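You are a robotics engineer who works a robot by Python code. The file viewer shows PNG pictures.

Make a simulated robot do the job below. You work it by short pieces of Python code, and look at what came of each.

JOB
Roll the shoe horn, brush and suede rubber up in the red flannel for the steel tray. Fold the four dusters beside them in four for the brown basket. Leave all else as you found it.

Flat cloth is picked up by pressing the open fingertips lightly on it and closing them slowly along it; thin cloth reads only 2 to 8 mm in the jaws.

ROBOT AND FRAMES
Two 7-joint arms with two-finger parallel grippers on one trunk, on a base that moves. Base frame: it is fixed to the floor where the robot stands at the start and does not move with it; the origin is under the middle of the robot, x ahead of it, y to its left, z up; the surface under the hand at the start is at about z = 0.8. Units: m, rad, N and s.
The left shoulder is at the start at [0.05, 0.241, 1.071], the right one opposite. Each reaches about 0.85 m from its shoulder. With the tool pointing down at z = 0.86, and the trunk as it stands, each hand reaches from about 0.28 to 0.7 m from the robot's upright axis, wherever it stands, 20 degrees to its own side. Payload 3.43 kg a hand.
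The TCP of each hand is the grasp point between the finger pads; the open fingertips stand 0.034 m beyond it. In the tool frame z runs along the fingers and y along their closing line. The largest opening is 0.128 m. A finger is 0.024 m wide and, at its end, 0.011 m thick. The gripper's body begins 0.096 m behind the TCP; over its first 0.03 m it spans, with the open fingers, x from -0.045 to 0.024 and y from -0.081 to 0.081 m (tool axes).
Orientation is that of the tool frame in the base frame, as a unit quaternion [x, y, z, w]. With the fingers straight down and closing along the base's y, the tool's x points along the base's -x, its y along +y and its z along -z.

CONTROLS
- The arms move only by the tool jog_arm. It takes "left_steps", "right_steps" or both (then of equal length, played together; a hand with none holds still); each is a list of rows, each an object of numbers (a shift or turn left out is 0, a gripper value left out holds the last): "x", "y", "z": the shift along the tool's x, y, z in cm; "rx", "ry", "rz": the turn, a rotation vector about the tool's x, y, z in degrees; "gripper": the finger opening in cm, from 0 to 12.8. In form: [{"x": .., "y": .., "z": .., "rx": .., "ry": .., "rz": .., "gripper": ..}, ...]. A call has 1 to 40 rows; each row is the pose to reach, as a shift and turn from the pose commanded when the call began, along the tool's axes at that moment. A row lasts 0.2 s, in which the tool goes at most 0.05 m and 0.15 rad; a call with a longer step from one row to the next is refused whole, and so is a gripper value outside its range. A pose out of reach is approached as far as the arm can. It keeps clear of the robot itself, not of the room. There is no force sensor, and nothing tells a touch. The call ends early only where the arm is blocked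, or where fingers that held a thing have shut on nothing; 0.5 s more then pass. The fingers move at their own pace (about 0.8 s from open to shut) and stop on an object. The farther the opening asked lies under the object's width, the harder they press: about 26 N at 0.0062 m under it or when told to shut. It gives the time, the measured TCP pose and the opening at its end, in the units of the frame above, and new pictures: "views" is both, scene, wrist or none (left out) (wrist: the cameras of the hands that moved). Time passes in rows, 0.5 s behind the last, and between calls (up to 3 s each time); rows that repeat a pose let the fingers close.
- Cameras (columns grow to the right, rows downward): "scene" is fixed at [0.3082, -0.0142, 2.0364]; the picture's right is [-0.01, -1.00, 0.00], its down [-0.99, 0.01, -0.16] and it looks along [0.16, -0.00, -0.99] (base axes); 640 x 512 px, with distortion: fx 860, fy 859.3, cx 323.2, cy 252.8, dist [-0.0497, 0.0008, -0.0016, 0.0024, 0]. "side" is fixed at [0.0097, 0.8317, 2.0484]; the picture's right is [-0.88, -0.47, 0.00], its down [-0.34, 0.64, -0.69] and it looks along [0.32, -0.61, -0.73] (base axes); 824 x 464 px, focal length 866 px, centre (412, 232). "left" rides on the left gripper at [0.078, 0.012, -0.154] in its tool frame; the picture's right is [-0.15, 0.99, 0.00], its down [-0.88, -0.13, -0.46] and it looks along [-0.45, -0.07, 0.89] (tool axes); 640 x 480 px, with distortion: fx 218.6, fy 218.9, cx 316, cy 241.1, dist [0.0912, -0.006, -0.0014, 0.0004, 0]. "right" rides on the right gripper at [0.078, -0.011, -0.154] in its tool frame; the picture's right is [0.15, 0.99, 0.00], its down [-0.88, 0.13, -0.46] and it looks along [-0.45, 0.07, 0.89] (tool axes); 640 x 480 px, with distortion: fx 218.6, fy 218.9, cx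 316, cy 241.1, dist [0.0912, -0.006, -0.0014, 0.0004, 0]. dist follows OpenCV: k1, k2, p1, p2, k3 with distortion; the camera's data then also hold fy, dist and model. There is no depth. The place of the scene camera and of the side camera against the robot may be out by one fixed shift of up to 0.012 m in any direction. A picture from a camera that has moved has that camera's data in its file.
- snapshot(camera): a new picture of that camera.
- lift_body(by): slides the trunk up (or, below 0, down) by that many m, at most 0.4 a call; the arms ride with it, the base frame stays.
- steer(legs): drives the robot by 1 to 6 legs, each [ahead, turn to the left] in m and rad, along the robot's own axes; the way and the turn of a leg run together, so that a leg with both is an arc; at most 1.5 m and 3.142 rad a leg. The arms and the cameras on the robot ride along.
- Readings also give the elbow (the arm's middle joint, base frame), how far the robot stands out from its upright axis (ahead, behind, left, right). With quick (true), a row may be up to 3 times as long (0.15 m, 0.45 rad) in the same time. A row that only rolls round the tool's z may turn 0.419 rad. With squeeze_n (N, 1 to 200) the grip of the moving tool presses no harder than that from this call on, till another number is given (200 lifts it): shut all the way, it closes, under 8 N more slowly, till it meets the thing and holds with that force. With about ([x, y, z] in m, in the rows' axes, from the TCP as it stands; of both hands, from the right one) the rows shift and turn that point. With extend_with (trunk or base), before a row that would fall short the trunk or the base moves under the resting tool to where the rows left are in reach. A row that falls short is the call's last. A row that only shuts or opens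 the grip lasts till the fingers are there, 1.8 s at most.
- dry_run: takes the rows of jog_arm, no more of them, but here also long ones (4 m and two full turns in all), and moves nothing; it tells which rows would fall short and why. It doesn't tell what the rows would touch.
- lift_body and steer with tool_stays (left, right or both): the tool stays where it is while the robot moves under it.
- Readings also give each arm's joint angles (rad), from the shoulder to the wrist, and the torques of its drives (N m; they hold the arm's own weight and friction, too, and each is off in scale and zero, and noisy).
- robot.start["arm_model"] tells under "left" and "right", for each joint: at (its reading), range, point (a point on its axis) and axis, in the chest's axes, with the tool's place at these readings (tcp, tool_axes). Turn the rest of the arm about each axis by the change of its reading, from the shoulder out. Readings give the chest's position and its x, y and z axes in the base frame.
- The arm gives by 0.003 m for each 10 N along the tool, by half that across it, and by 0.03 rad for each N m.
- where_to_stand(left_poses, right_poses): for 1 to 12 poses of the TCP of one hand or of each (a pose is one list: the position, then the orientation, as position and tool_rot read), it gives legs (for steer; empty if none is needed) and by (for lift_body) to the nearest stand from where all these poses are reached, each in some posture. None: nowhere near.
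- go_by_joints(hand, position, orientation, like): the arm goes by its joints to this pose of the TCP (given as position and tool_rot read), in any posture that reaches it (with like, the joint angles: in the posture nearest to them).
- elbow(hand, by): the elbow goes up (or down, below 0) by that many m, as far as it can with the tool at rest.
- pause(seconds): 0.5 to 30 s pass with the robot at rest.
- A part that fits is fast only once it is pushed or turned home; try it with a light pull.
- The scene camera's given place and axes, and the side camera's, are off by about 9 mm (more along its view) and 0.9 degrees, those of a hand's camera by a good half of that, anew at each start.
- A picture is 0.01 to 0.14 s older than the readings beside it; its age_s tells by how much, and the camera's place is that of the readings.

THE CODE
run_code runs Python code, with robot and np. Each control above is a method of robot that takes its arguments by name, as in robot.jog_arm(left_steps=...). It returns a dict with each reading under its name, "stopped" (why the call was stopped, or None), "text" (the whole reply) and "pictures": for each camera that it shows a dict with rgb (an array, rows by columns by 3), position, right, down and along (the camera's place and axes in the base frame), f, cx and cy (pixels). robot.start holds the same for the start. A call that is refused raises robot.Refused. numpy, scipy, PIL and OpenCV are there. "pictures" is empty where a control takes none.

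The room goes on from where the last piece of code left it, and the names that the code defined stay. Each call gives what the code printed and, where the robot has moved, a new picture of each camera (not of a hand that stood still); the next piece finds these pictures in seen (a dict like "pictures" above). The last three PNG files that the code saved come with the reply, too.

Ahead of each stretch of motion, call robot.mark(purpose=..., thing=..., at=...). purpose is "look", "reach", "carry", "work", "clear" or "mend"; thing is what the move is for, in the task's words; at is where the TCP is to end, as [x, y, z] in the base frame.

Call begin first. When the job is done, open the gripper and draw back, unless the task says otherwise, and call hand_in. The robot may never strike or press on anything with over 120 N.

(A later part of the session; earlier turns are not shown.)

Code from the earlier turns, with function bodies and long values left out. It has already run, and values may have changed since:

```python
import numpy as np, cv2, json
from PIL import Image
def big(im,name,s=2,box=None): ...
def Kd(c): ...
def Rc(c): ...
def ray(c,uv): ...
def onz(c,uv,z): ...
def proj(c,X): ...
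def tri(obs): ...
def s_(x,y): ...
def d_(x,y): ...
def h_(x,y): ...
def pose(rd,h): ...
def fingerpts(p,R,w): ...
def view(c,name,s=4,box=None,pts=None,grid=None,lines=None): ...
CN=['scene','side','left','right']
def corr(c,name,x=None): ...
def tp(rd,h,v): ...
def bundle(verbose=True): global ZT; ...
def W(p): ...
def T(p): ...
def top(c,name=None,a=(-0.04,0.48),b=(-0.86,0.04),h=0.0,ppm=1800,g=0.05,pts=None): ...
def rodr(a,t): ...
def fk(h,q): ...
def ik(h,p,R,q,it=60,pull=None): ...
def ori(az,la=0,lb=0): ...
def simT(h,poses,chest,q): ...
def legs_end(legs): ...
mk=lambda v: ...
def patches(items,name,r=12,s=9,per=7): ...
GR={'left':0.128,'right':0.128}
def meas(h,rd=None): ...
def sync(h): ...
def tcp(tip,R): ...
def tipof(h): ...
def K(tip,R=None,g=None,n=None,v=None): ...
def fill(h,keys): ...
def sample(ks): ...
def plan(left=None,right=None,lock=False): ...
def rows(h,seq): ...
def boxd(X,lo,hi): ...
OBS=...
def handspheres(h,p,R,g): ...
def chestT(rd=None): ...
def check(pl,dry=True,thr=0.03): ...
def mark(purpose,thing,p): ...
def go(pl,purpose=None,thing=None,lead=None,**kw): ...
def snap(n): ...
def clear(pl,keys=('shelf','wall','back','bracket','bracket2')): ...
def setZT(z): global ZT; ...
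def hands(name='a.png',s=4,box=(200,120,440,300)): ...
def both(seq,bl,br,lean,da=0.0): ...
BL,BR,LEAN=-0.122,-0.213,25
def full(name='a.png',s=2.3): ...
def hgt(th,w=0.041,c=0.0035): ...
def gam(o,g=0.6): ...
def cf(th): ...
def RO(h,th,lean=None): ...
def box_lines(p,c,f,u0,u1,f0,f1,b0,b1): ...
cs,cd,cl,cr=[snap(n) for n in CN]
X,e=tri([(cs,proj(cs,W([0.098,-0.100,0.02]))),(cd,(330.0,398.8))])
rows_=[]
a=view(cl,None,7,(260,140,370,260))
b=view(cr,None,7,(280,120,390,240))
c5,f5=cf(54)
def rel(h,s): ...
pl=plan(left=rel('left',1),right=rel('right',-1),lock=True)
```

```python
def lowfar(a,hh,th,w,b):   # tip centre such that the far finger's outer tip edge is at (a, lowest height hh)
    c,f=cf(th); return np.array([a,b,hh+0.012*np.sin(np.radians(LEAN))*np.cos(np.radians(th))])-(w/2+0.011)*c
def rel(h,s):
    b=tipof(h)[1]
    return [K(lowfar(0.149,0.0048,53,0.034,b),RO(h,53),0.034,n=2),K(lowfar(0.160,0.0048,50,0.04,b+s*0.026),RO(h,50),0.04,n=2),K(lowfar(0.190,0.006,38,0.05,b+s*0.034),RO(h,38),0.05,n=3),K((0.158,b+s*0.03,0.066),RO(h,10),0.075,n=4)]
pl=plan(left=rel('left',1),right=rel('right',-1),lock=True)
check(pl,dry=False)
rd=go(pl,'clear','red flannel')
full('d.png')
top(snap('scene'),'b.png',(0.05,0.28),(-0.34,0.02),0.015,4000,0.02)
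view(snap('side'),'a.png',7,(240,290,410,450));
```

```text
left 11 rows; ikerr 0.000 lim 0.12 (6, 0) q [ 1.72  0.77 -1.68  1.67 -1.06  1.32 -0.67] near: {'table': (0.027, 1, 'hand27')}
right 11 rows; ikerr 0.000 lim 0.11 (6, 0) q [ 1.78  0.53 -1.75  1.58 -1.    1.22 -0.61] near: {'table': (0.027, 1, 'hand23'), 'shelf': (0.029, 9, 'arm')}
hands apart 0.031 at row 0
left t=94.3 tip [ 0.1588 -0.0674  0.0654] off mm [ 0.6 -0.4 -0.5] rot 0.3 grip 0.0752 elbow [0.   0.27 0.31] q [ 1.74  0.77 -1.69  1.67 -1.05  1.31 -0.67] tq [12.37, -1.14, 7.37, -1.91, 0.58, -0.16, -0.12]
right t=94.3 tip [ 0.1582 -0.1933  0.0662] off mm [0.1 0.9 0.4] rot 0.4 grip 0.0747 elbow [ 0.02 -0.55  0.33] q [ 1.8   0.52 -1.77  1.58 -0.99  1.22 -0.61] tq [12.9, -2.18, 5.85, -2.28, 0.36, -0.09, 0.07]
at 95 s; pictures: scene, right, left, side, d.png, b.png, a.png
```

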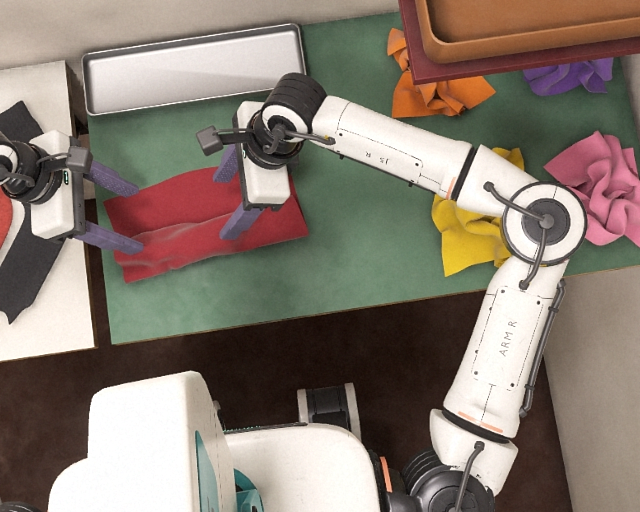

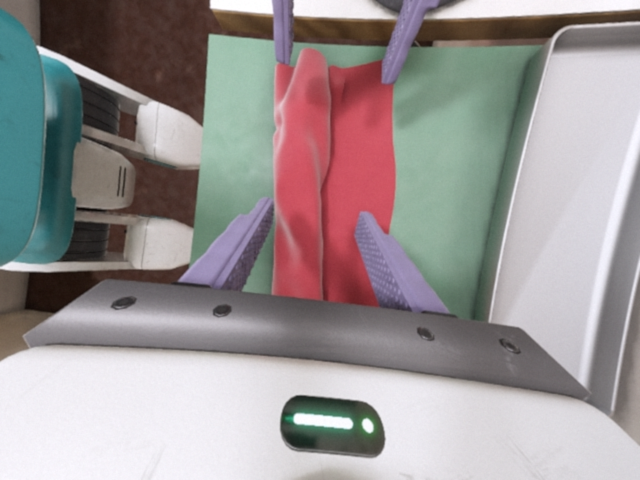

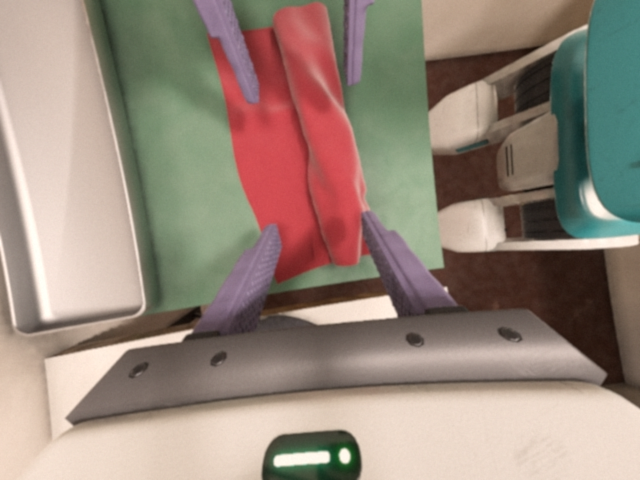

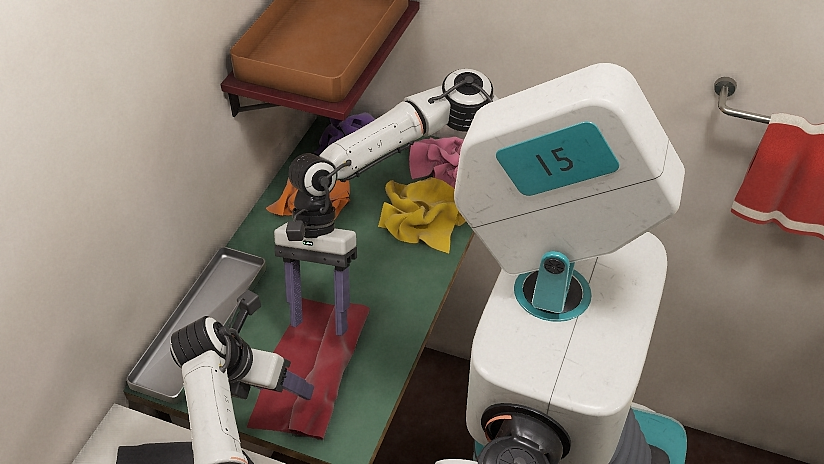

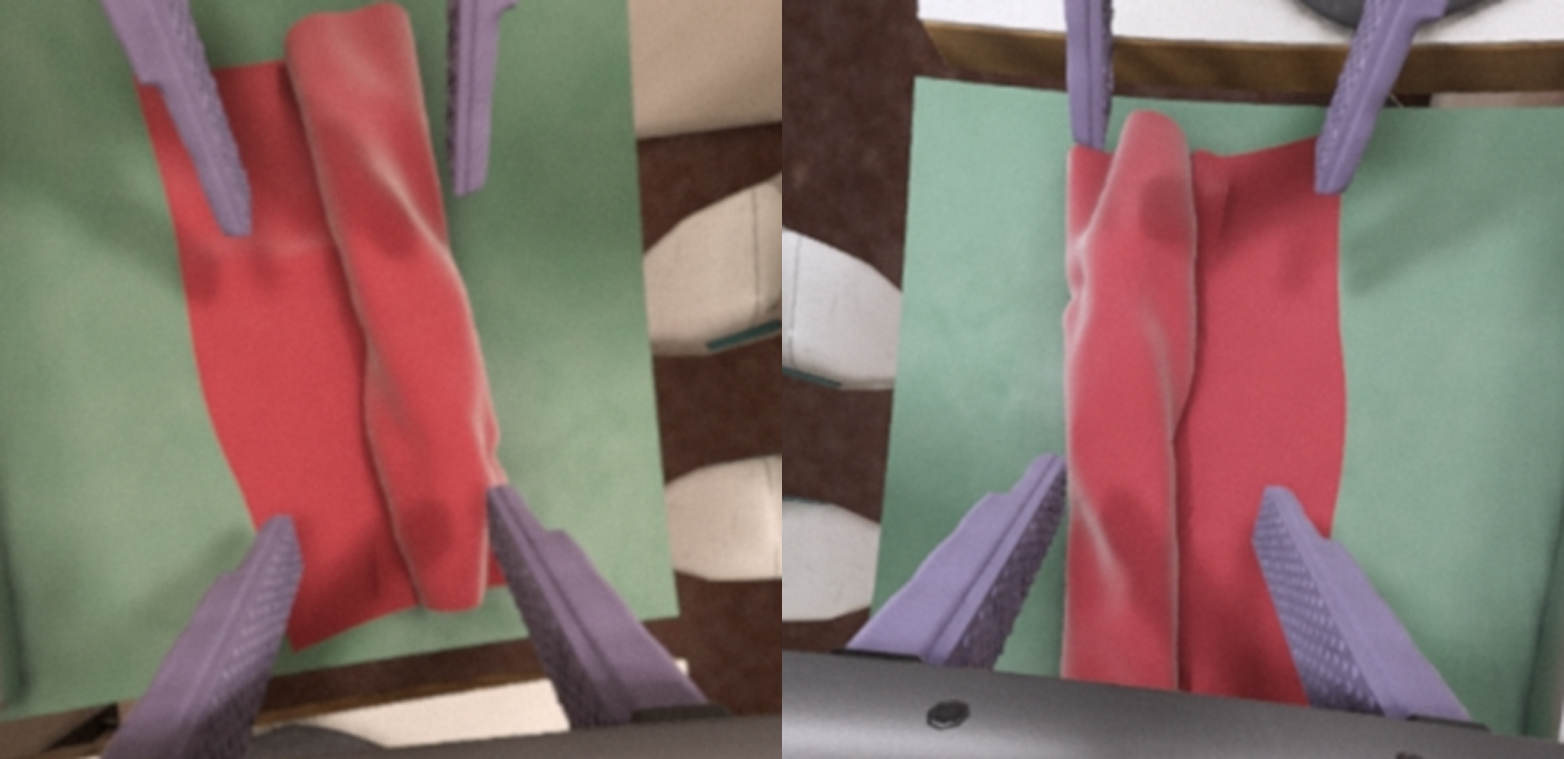

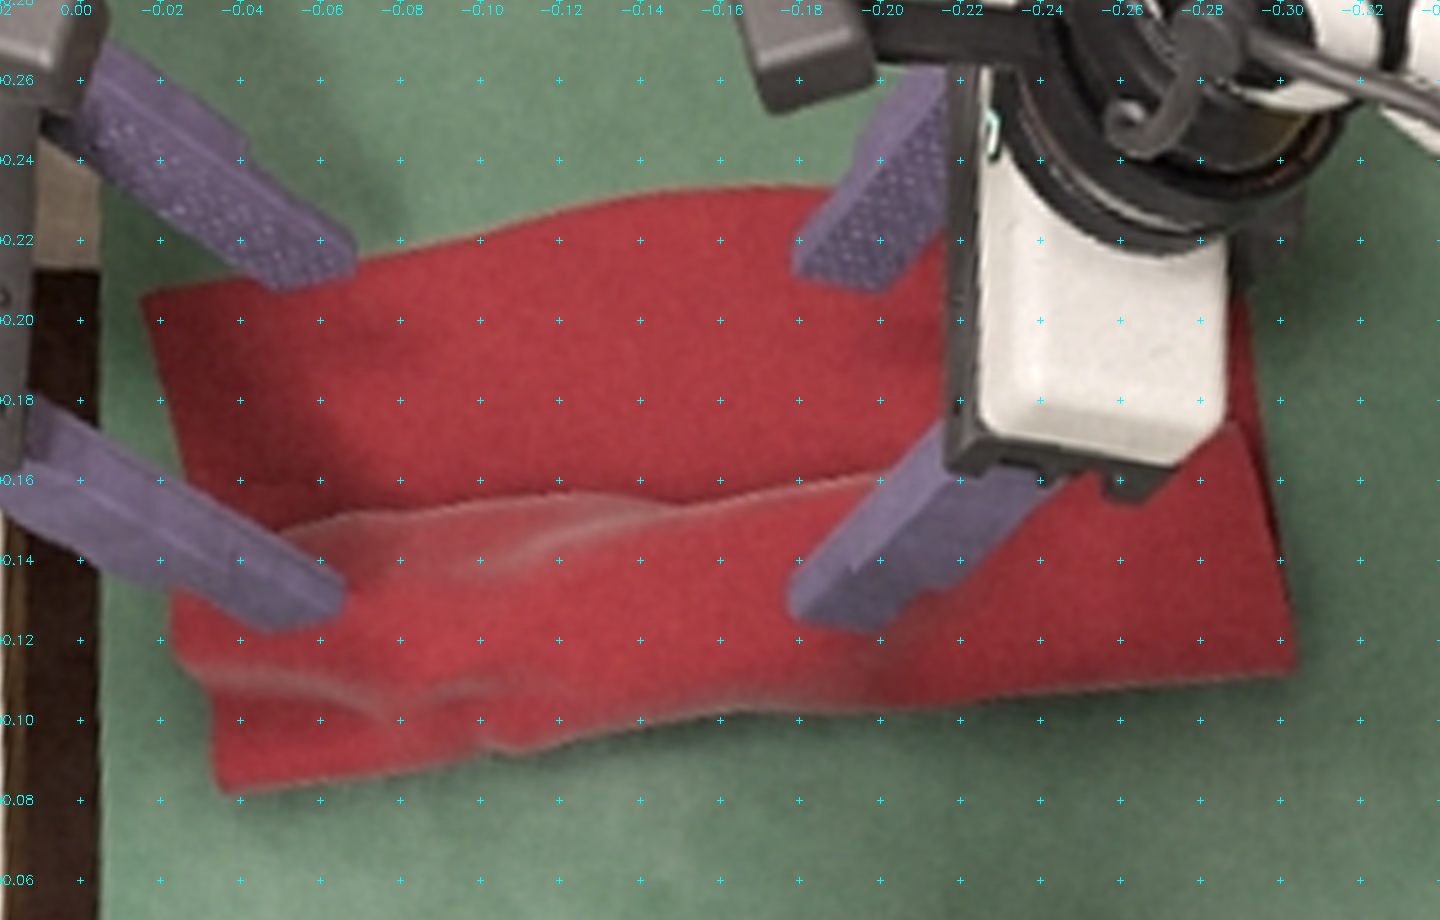

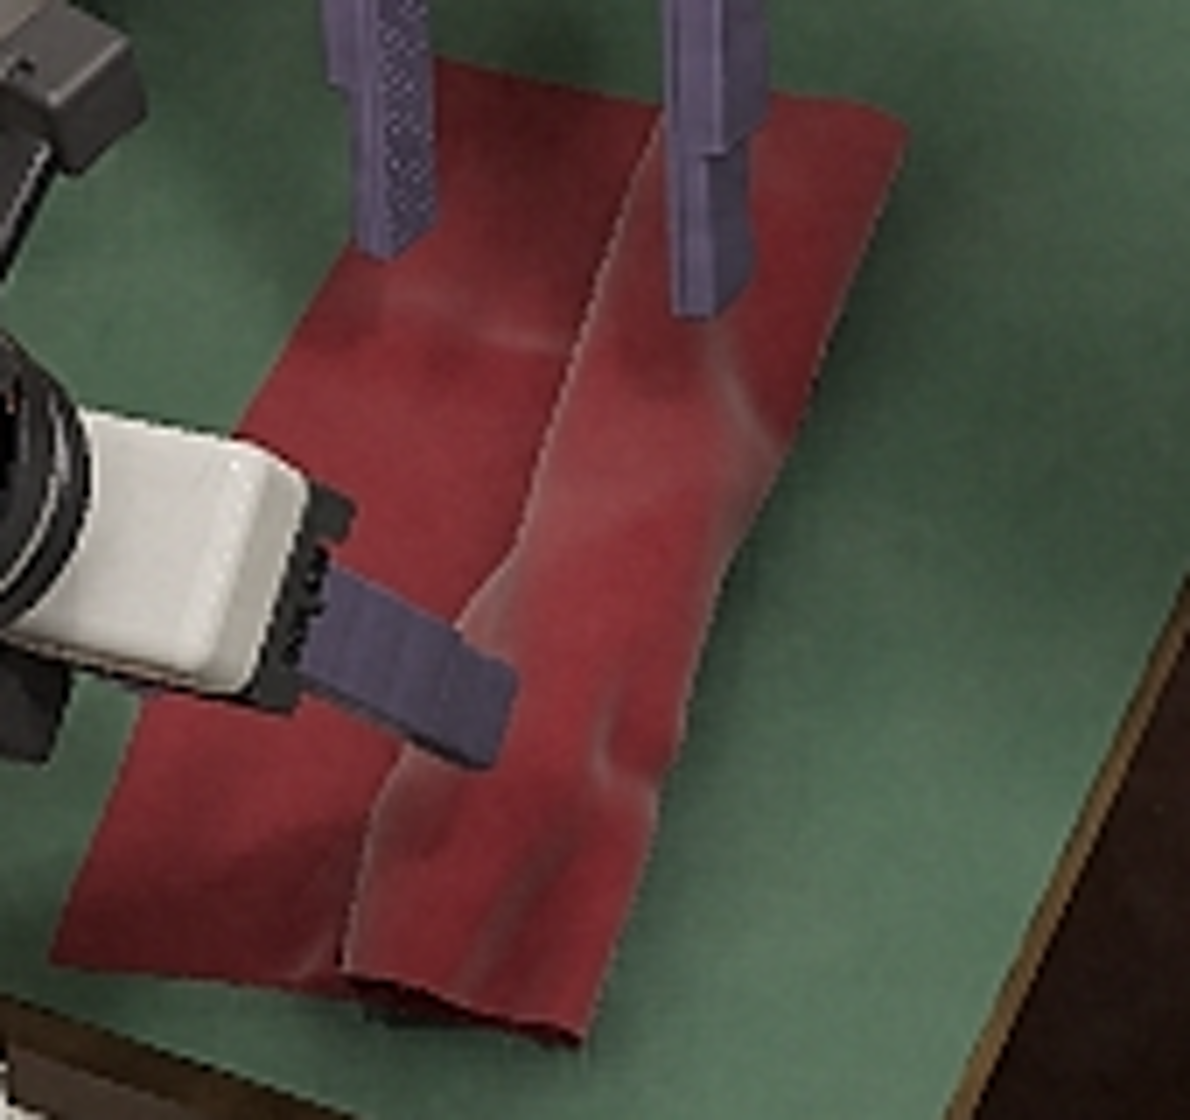

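```python
BL,BR=-0.118,-0.208
def grip(h,a,b):
    R=RO(h,-5); return [K((a-0.002,b,0.048),R,0.08,n=3),K((a,b,0.0105),n=3)]
pl=plan(left=grip('left',0.125,BL),right=grip('right',0.135,BR),lock=True)
check(pl,dry=False)
rd=go(pl,'reach','red flannel')
pl=plan(left=[K((0.130,BL,0.009),None,0.044,n=4),K((0.130,BL,0.009),None,0.02,n=1)],right=[K((0.131,BR,0.0085),None,0.04,n=4),K((0.131,BR,0.0085),None,0.015,n=1)])
rd=go(pl,'reach','red flannel')
full('d.png')
top(snap('scene'),'b.png',(0.05,0.28),(-0.34,0.02),0.015,4000,0.02);
```

```text
left 6 rows; ikerr 0.000 lim 0.45 (4, 3) q [ 1.73  0.77 -1.81  2.06 -1.48  0.96 -0.32] near: {}
right 6 rows; ikerr 0.000 lim 0.52 (4, 3) q [ 1.82  0.68 -1.91  1.98 -1.38  0.89 -0.39] near: {}
hands apart 0.054 at row 2
left t=96.2 tip [ 0.1257 -0.1184  0.0106] off mm [ 0.7 -0.3  0.1] rot 0.1 grip 0.08 elbow [0.   0.27 0.3 ] q [ 1.73  0.77 -1.82  2.05 -1.47  0.96 -0.33] tq [11.17, 0.15, 6.59, -1.02, 0.03, -0.57, -0.05]
right t=96.2 tip [ 0.1349 -0.2083  0.0106] off mm [ 0.  -0.4  0. ] rot 0.3 grip 0.0798 elbow [-0.   -0.59  0.33] q [ 1.81  0.68 -1.92  1.98 -1.38  0.88 -0.4 ] tq [11.86, -1.36, 5.21, -1.4, -0.1, -0.38, 0.14]
left t=101.0 tip [ 0.1301 -0.1184  0.0092] off mm [ 0.3 -0.4  0.2] rot 0.3 grip 0.0322 elbow [0.   0.27 0.3 ] q [ 1.73  0.76 -1.81  2.03 -1.46  0.96 -0.35] tq [11.45, -0.25, 6.91, -2.12, -0.39, -0.71, -0.04]
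right t=101.0 tip [ 0.1315 -0.208   0.009 ] off mm [ 0.5 -0.1  0.5] rot 0.2 grip 0.0244 elbow [-0.   -0.59  0.32] q [ 1.81  0.69 -1.92  1.99 -1.4   0.88 -0.38] tq [11.08, -1.83, 5.09, -0.8, 0.22, -0.25, 0.02]
at 101 s; pictures: scene, right, left, side, d.png, b.png
```

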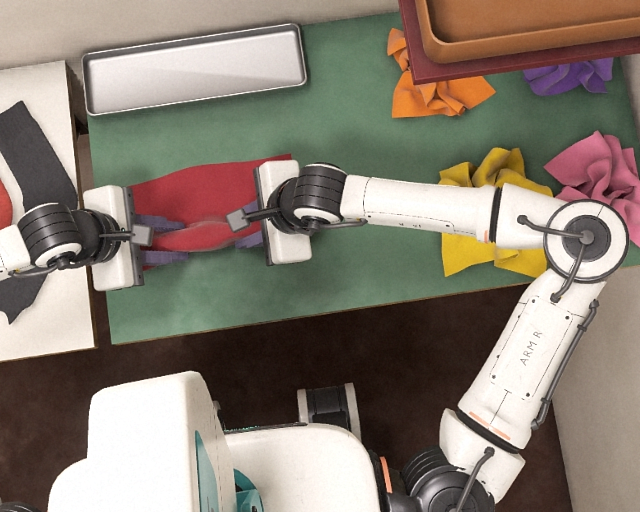

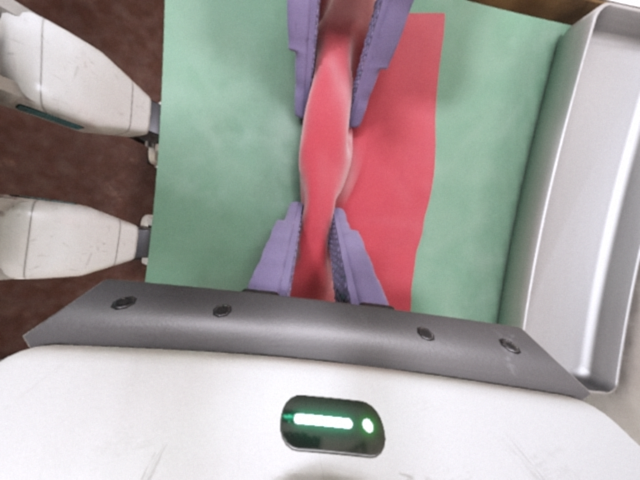

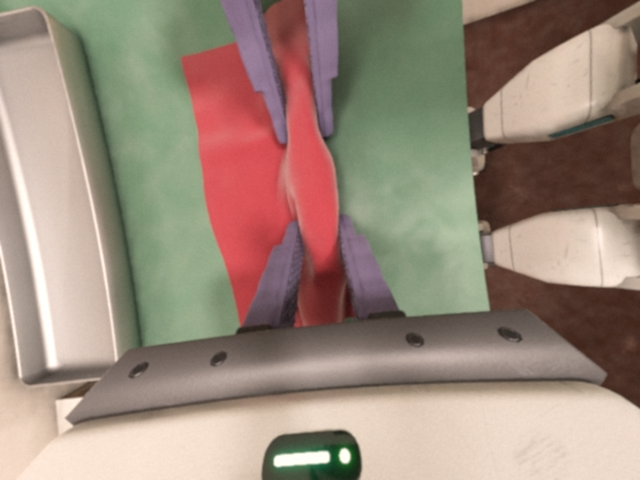

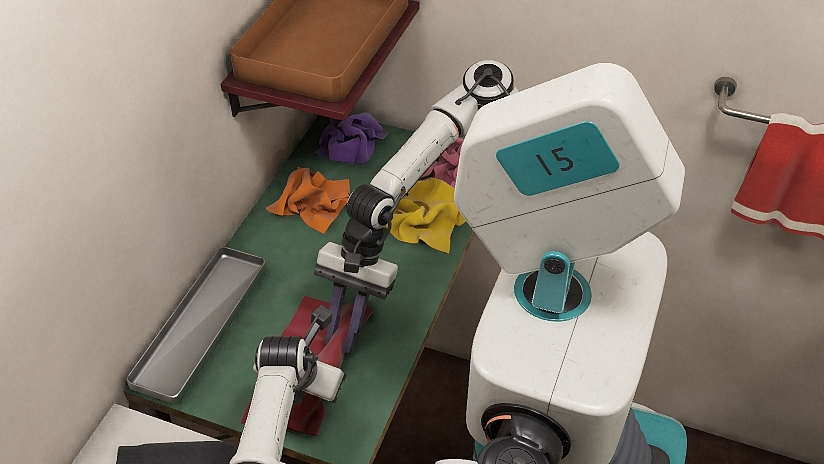

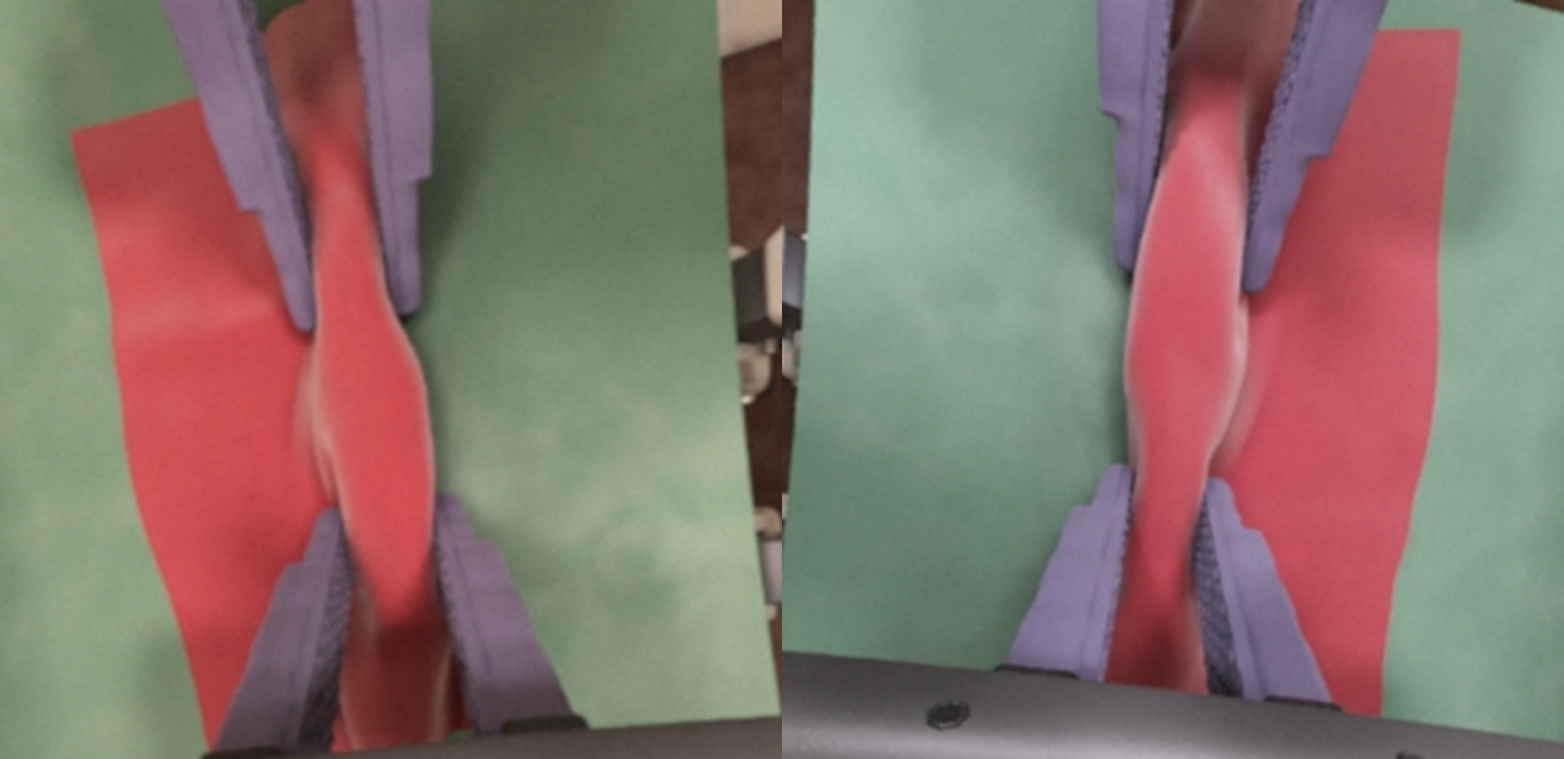

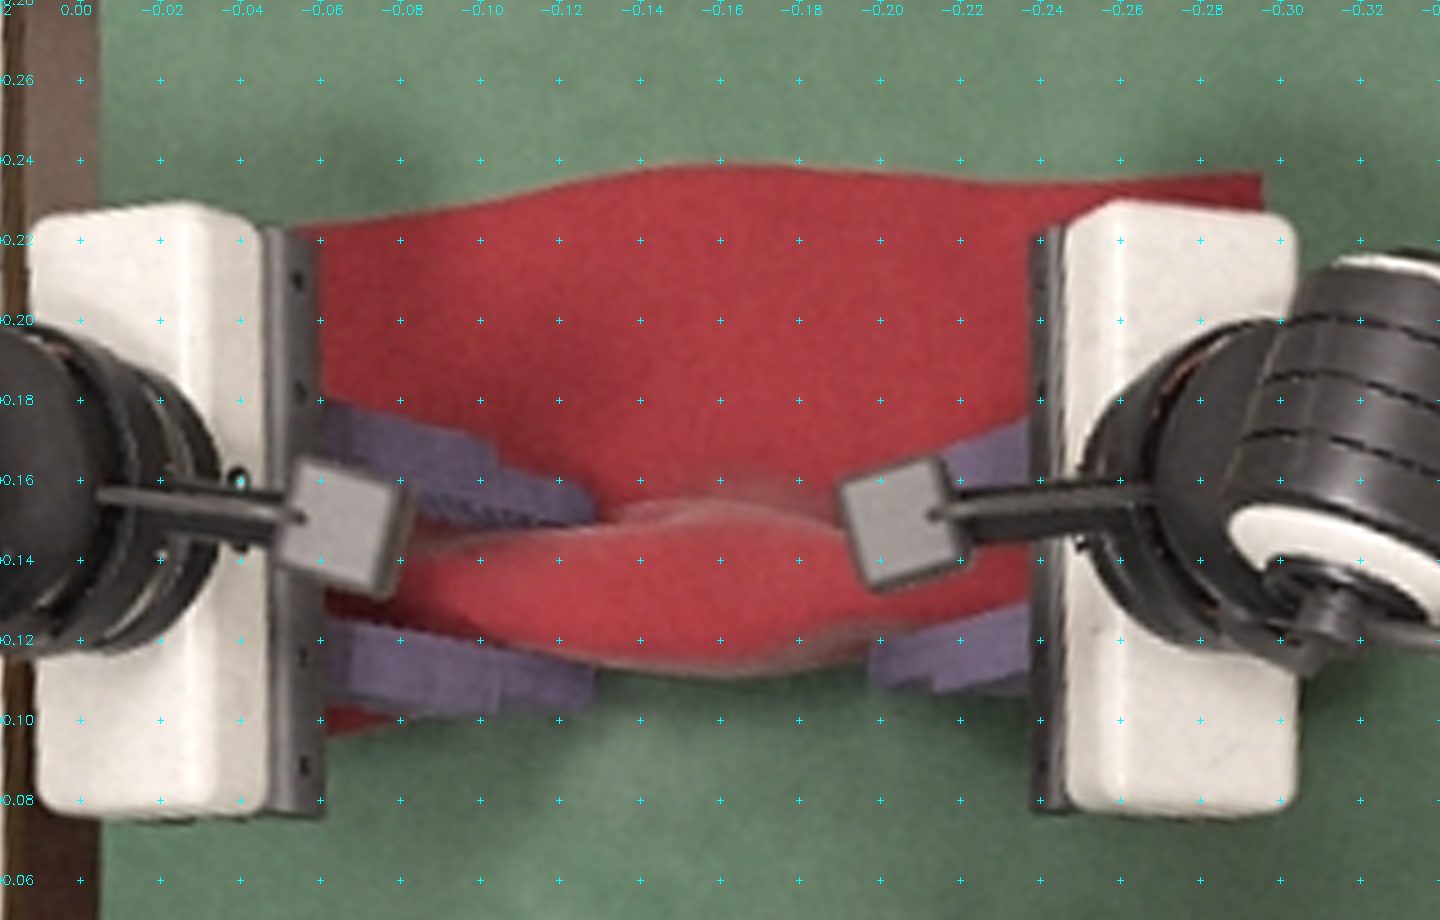

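```python
GR['left']=GR['right']=0.015
pl=both([(a,hgt(t,0.032,0.003)+e,t,0.015,2) for a,t,e in[(0.134,11,0.001),(0.134,27,0.001),(0.128,42,0.001),(0.119,57,0.0005)]],BL,BR,LEAN)
check(pl,dry=False)
rd=go(pl,'work','red flannel')
full('d.png')
top(snap('scene'),'b.png',(0.05,0.28),(-0.34,0.02),0.025,4000,0.02)
view(snap('side'),'a.png',7,(240,290,410,450));
```

```text
left 8 rows; ikerr 0.000 lim 0.14 (6, 7) q [ 1.45  0.27 -1.74  0.81 -0.59  1.87 -0.73] near: {'table': (0.03, 7, 'hand27')}
right 8 rows; ikerr 0.000 lim 0.11 (6, 7) q [ 1.47  0.18 -1.82  0.71 -0.54  1.9  -0.78] near: {'table': (0.03, 7, 'hand23')}
hands apart 0.054 at row 1
left t=103.8 tip [ 0.1193 -0.1185  0.0291] off mm [ 0.2 -0.5  0.2] rot 0.2 grip 0.0317 elbow [0.07 0.14 0.23] q [ 1.42  0.27 -1.7   0.81 -0.63  1.87 -0.73] tq [16.21, 0.43, 5.01, -0.97, 0.84, 0.27, -0.04]
right t=103.8 tip [ 0.1196 -0.2077  0.0289] off mm [ 0.6  0.2 -0.1] rot 0.3 grip 0.0242 elbow [ 0.06 -0.45  0.23] q [ 1.45  0.18 -1.79  0.7  -0.56  1.9  -0.78] tq [16.11, -1.43, 3.72, -1.24, 1.08, 0.81, -0.02]
at 104 s; pictures: scene, right, left, side, d.png, b.png, a.png
```

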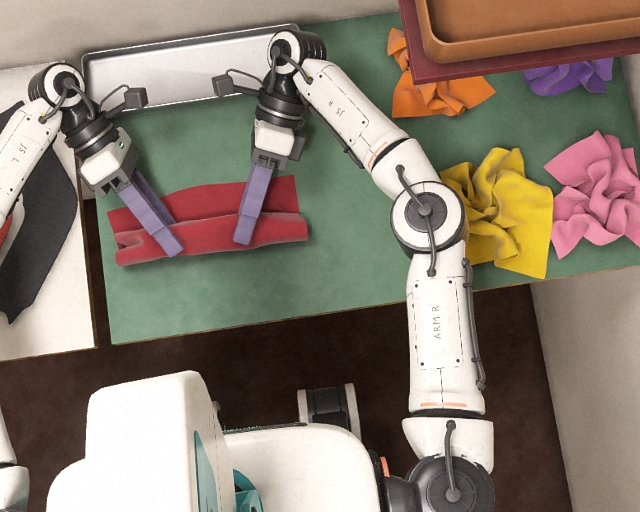

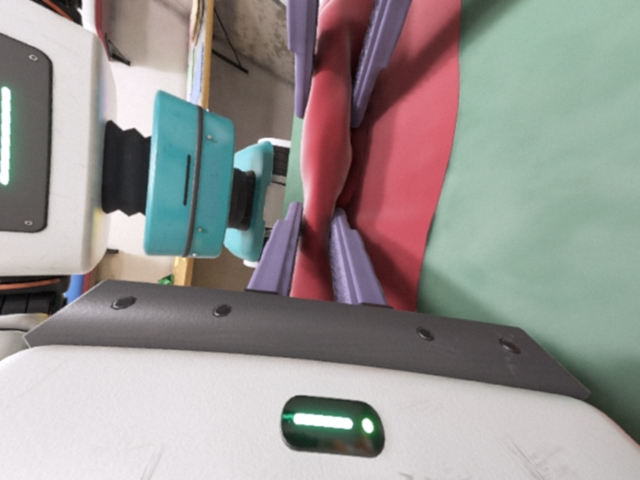

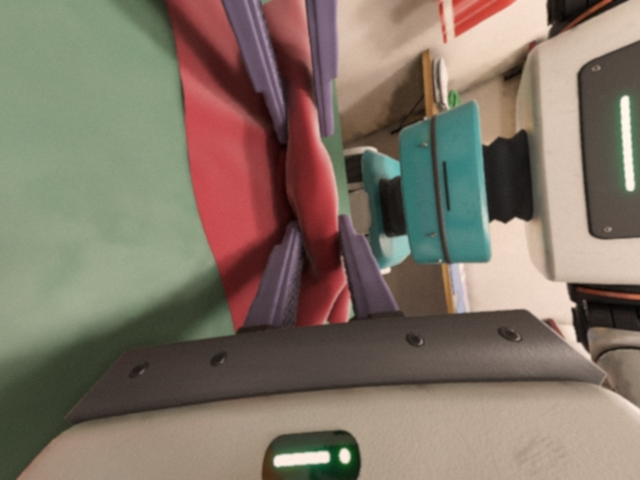

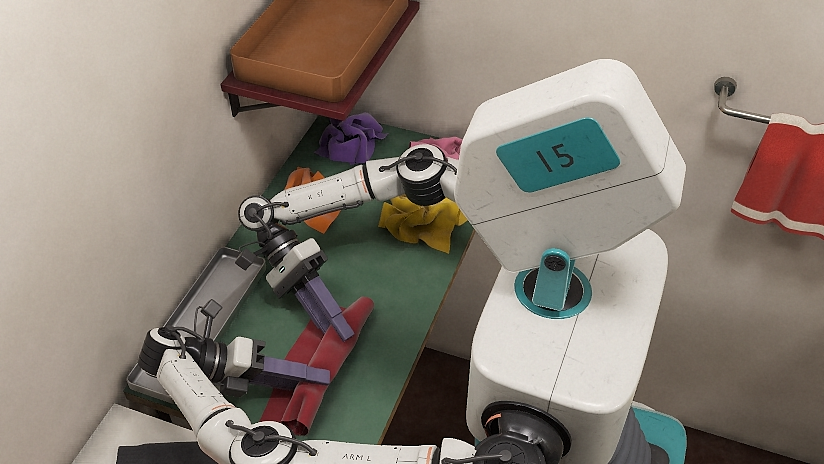

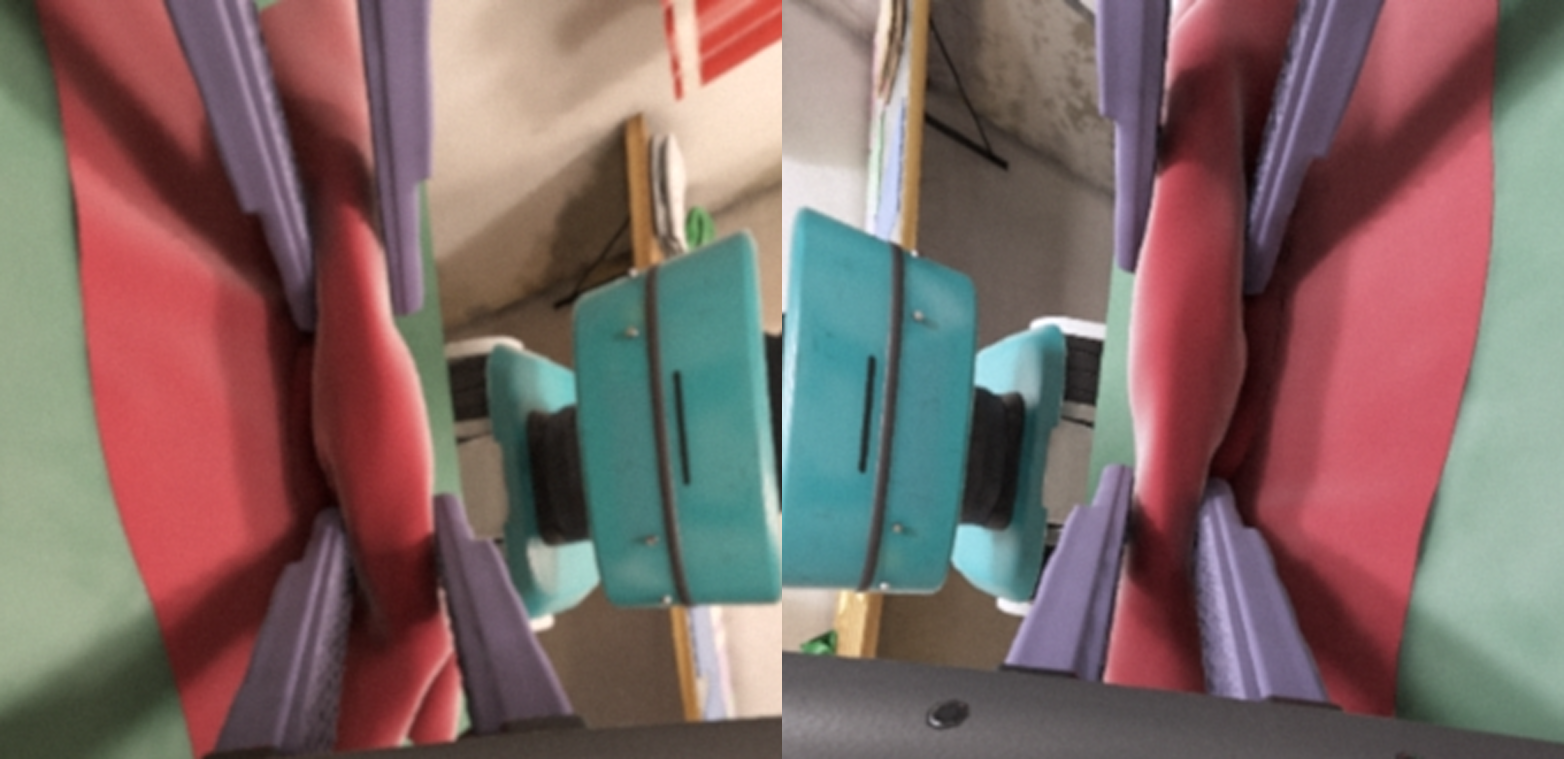

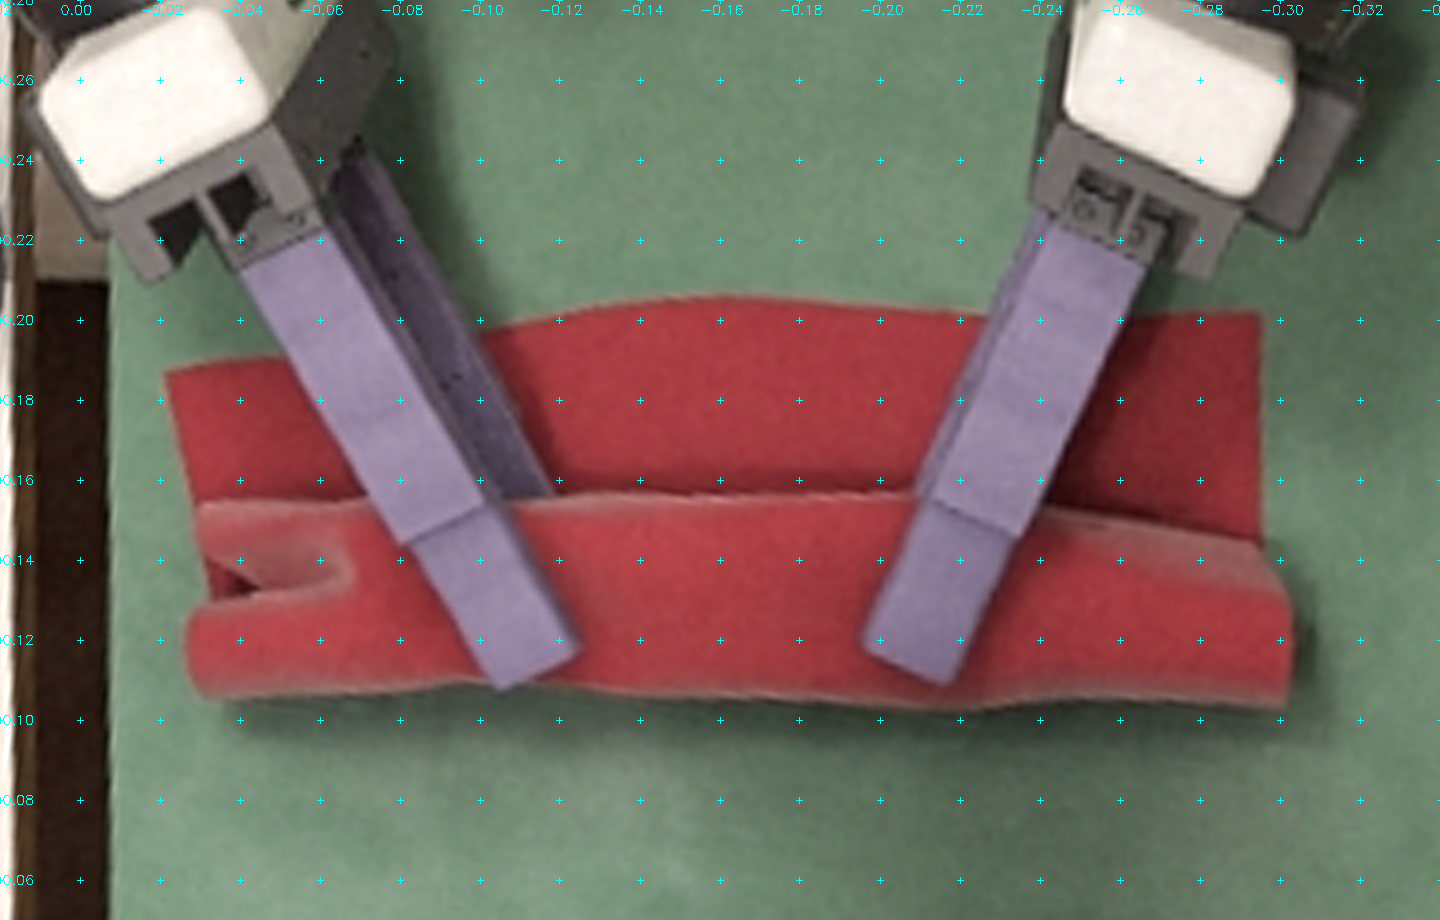

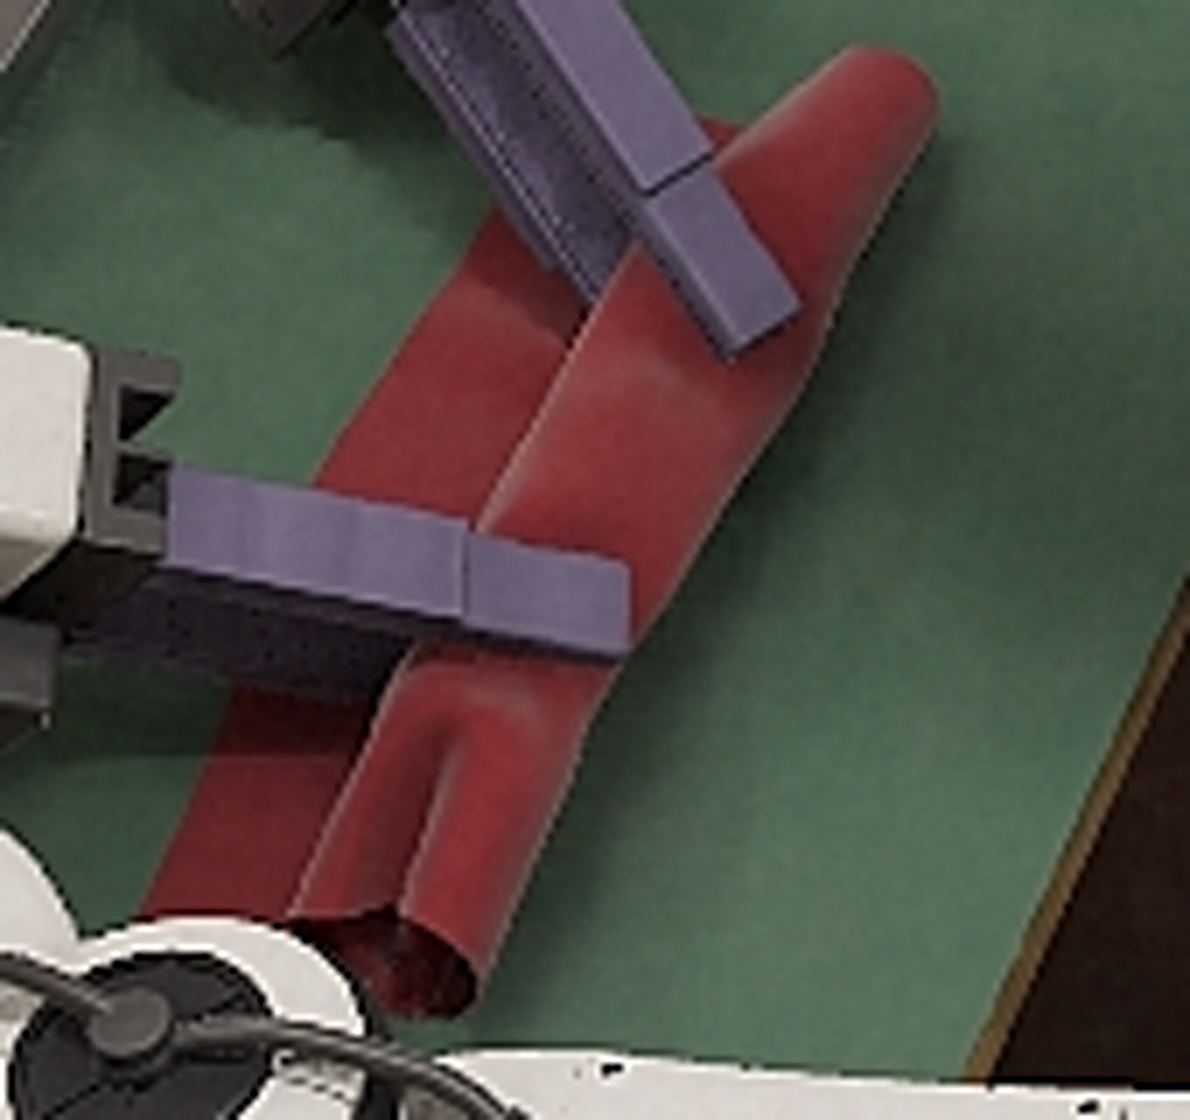

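```python
def swing(h,th0,w0,b1,th1,tip_open,w1):
    s=1 if h=='left' else -1; p=tipof(h); c,f=cf(th0); c1,f1=cf(th1); t=np.array([tip_open[0],b1,tip_open[1]])
    return [K(p-0.007*c,None,w0+0.016,n=2),K(p-0.014*c-0.026*f+[0,s*0.008,0.002],RO(h,th0-14),w0+0.03,n=2),K((p[0]+0.014,(p[1]+b1)/2+s*0.014,0.082),RO(h,6),w1,n=5),K(t-0.034*f1+[0,s*0.012,0],RO(h,th1),w1,n=5),K(t,n=3)]
GR['right']=0.024
pl=plan(right=swing('right',57,0.024,-0.170,-33,(0.132,0.033),0.07))
check(pl)
```

```text
right 17 rows; ikerr 0.000 lim 0.08 (4, 13) q [ 1.89  0.57 -2.04  2.34 -2.34  0.9   0.4 ] near: {'table': (0.024, 0, 'hand23'), 'shelf': (0.015, 5, 'arm')}
hands apart 0.054 at row 0
every row is in reach
at 104 s; pictures: scene, side
```

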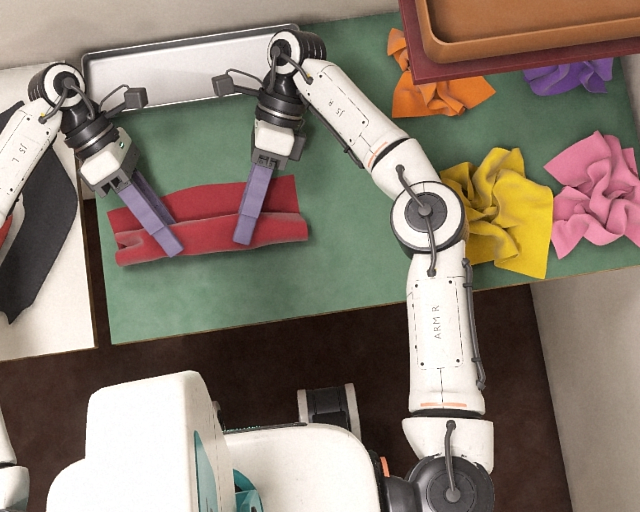

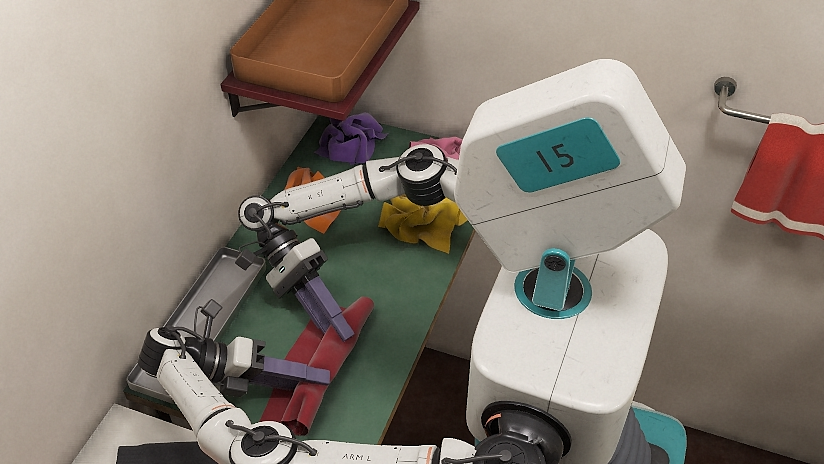

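```python
def swing(h,th0,w0,b1,th1,tip_open,w1,out=0.0):
    s=1 if h=='left' else -1; p=tipof(h); c,f=cf(th0); c1,f1=cf(th1); t=np.array([tip_open[0],b1,tip_open[1]])
    return [K(p-0.006*c,None,w0+0.016,n=2),K((p[0]+0.025,p[1]+s*out,p[2]+0.014),RO(h,th0-15),0.06,n=3),K((p[0]+0.02,(p[1]+b1)/2+s*(out+0.004),0.07),RO(h,6),w1,n=5),K(t-0.026*f1+[0,s*0.01,0],RO(h,th1),w1,n=5),K(t,n=2)]
pl=plan(right=swing('right',57,0.024,-0.170,-33,(0.132,0.033),0.07,-0.006))
check(pl,dry=False)
rd=go(pl,'reach','red flannel')
full('d.png')
```

```text
right 17 rows; ikerr 0.000 lim 0.10 (4, 14) q [ 1.92  0.55 -2.06  2.34 -2.34  0.88  0.42] near: {'table': (0.024, 1, 'hand23'), 'shelf': (0.026, 6, 'arm')}
hands apart 0.054 at row 0
right t=107.7 tip [ 0.1316 -0.1702  0.0329] off mm [-0.5 -0.2 -0.1] rot 0.2 grip 0.0706 elbow [ 0.01 -0.56  0.35] q [ 1.89  0.57 -2.04  2.34 -2.34  0.9   0.39] tq [9.7, -1.22, 4.71, -1.25, -0.85, -0.04, 0.14]
at 108 s; pictures: scene, right, side, d.png
```

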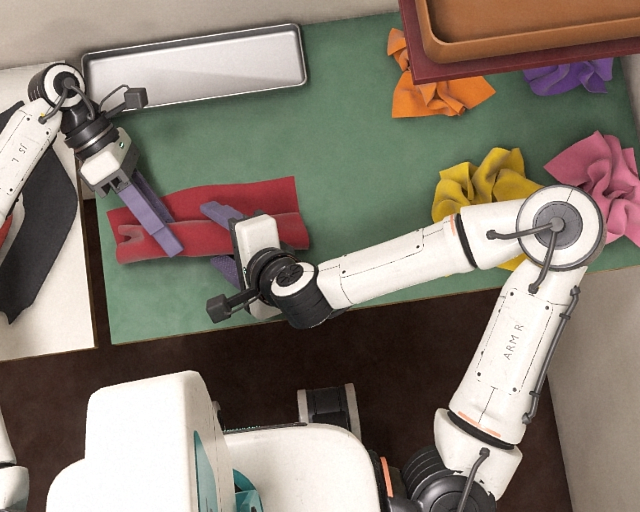

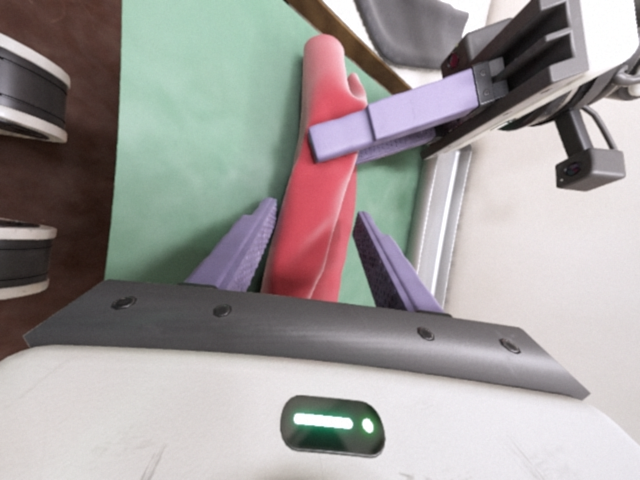

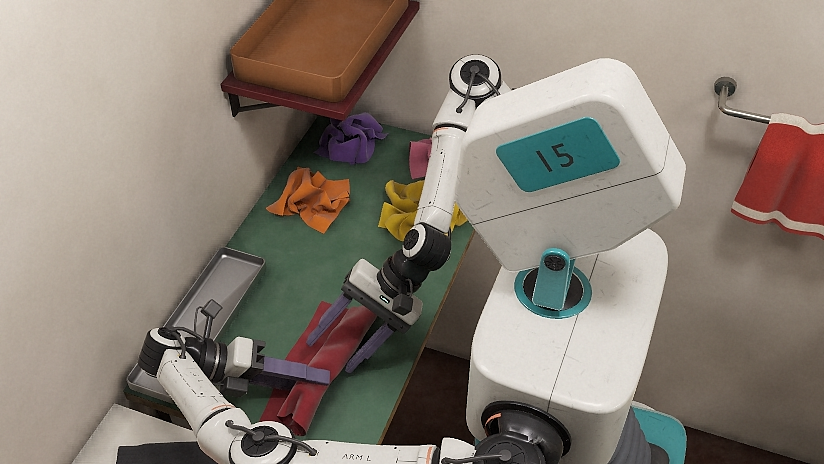

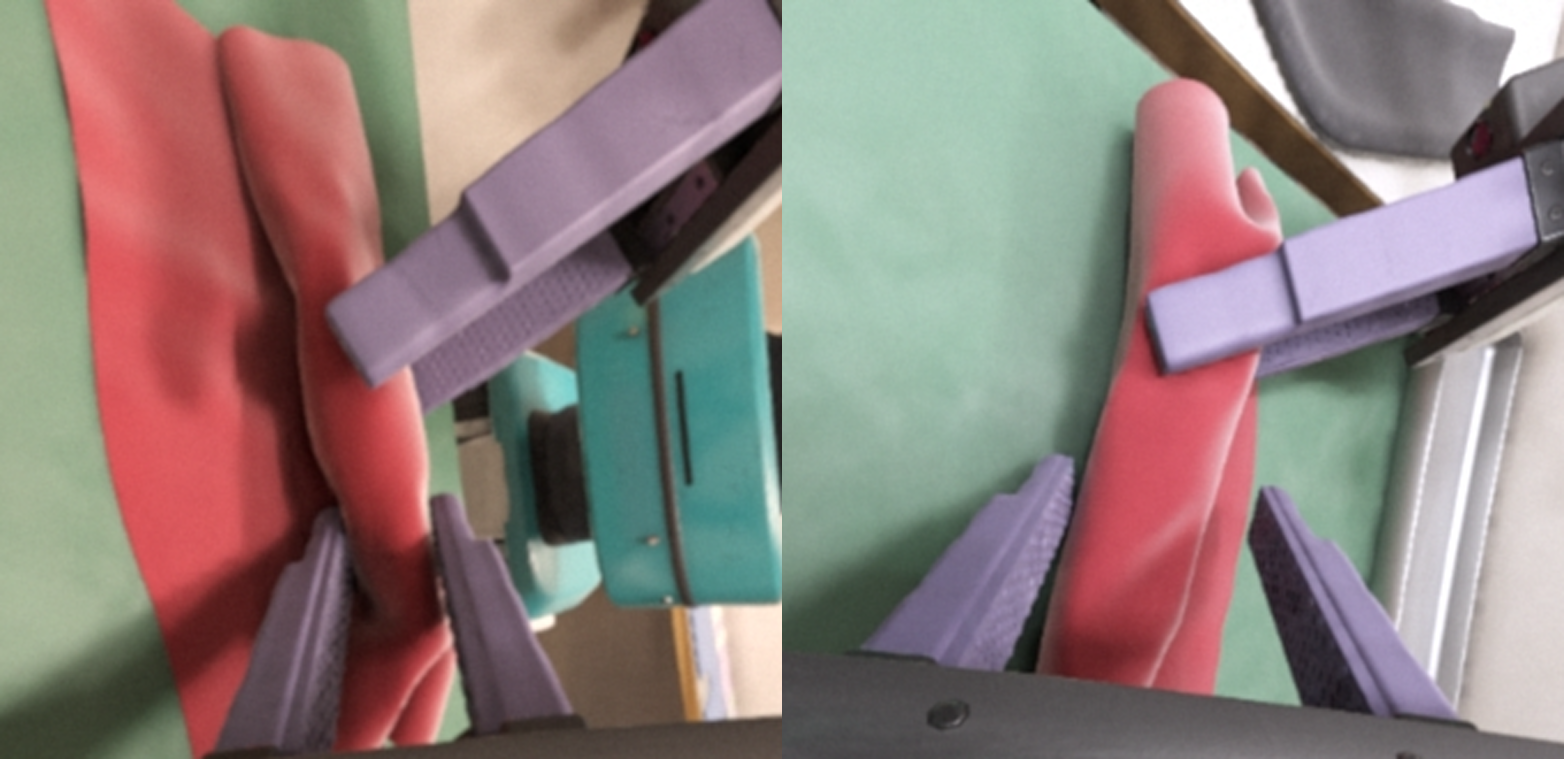

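```python
Rr=RO('right',-26)
pl=plan(right=[K((0.130,-0.170,0.0255),Rr,0.062,n=2),K((0.129,-0.170,0.0195),None,0.036,n=3),K((0.129,-0.170,0.0195),None,0.015,n=1)])
rd=go(pl,'reach','red flannel')
full('d.png')
```

```text
right t=111.5 tip [ 0.1295 -0.1706  0.0195] off mm [ 0.4 -0.5  0. ] rot 0.2 grip 0.0334 elbow [ 0.01 -0.56  0.35] q [ 1.9   0.57 -2.04  2.26 -2.15  0.81  0.28] tq [9.9, -2.99, 4.47, -0.86, -0.26, -0.48, -0.08]
at 112 s; pictures: scene, right, side, d.png
```

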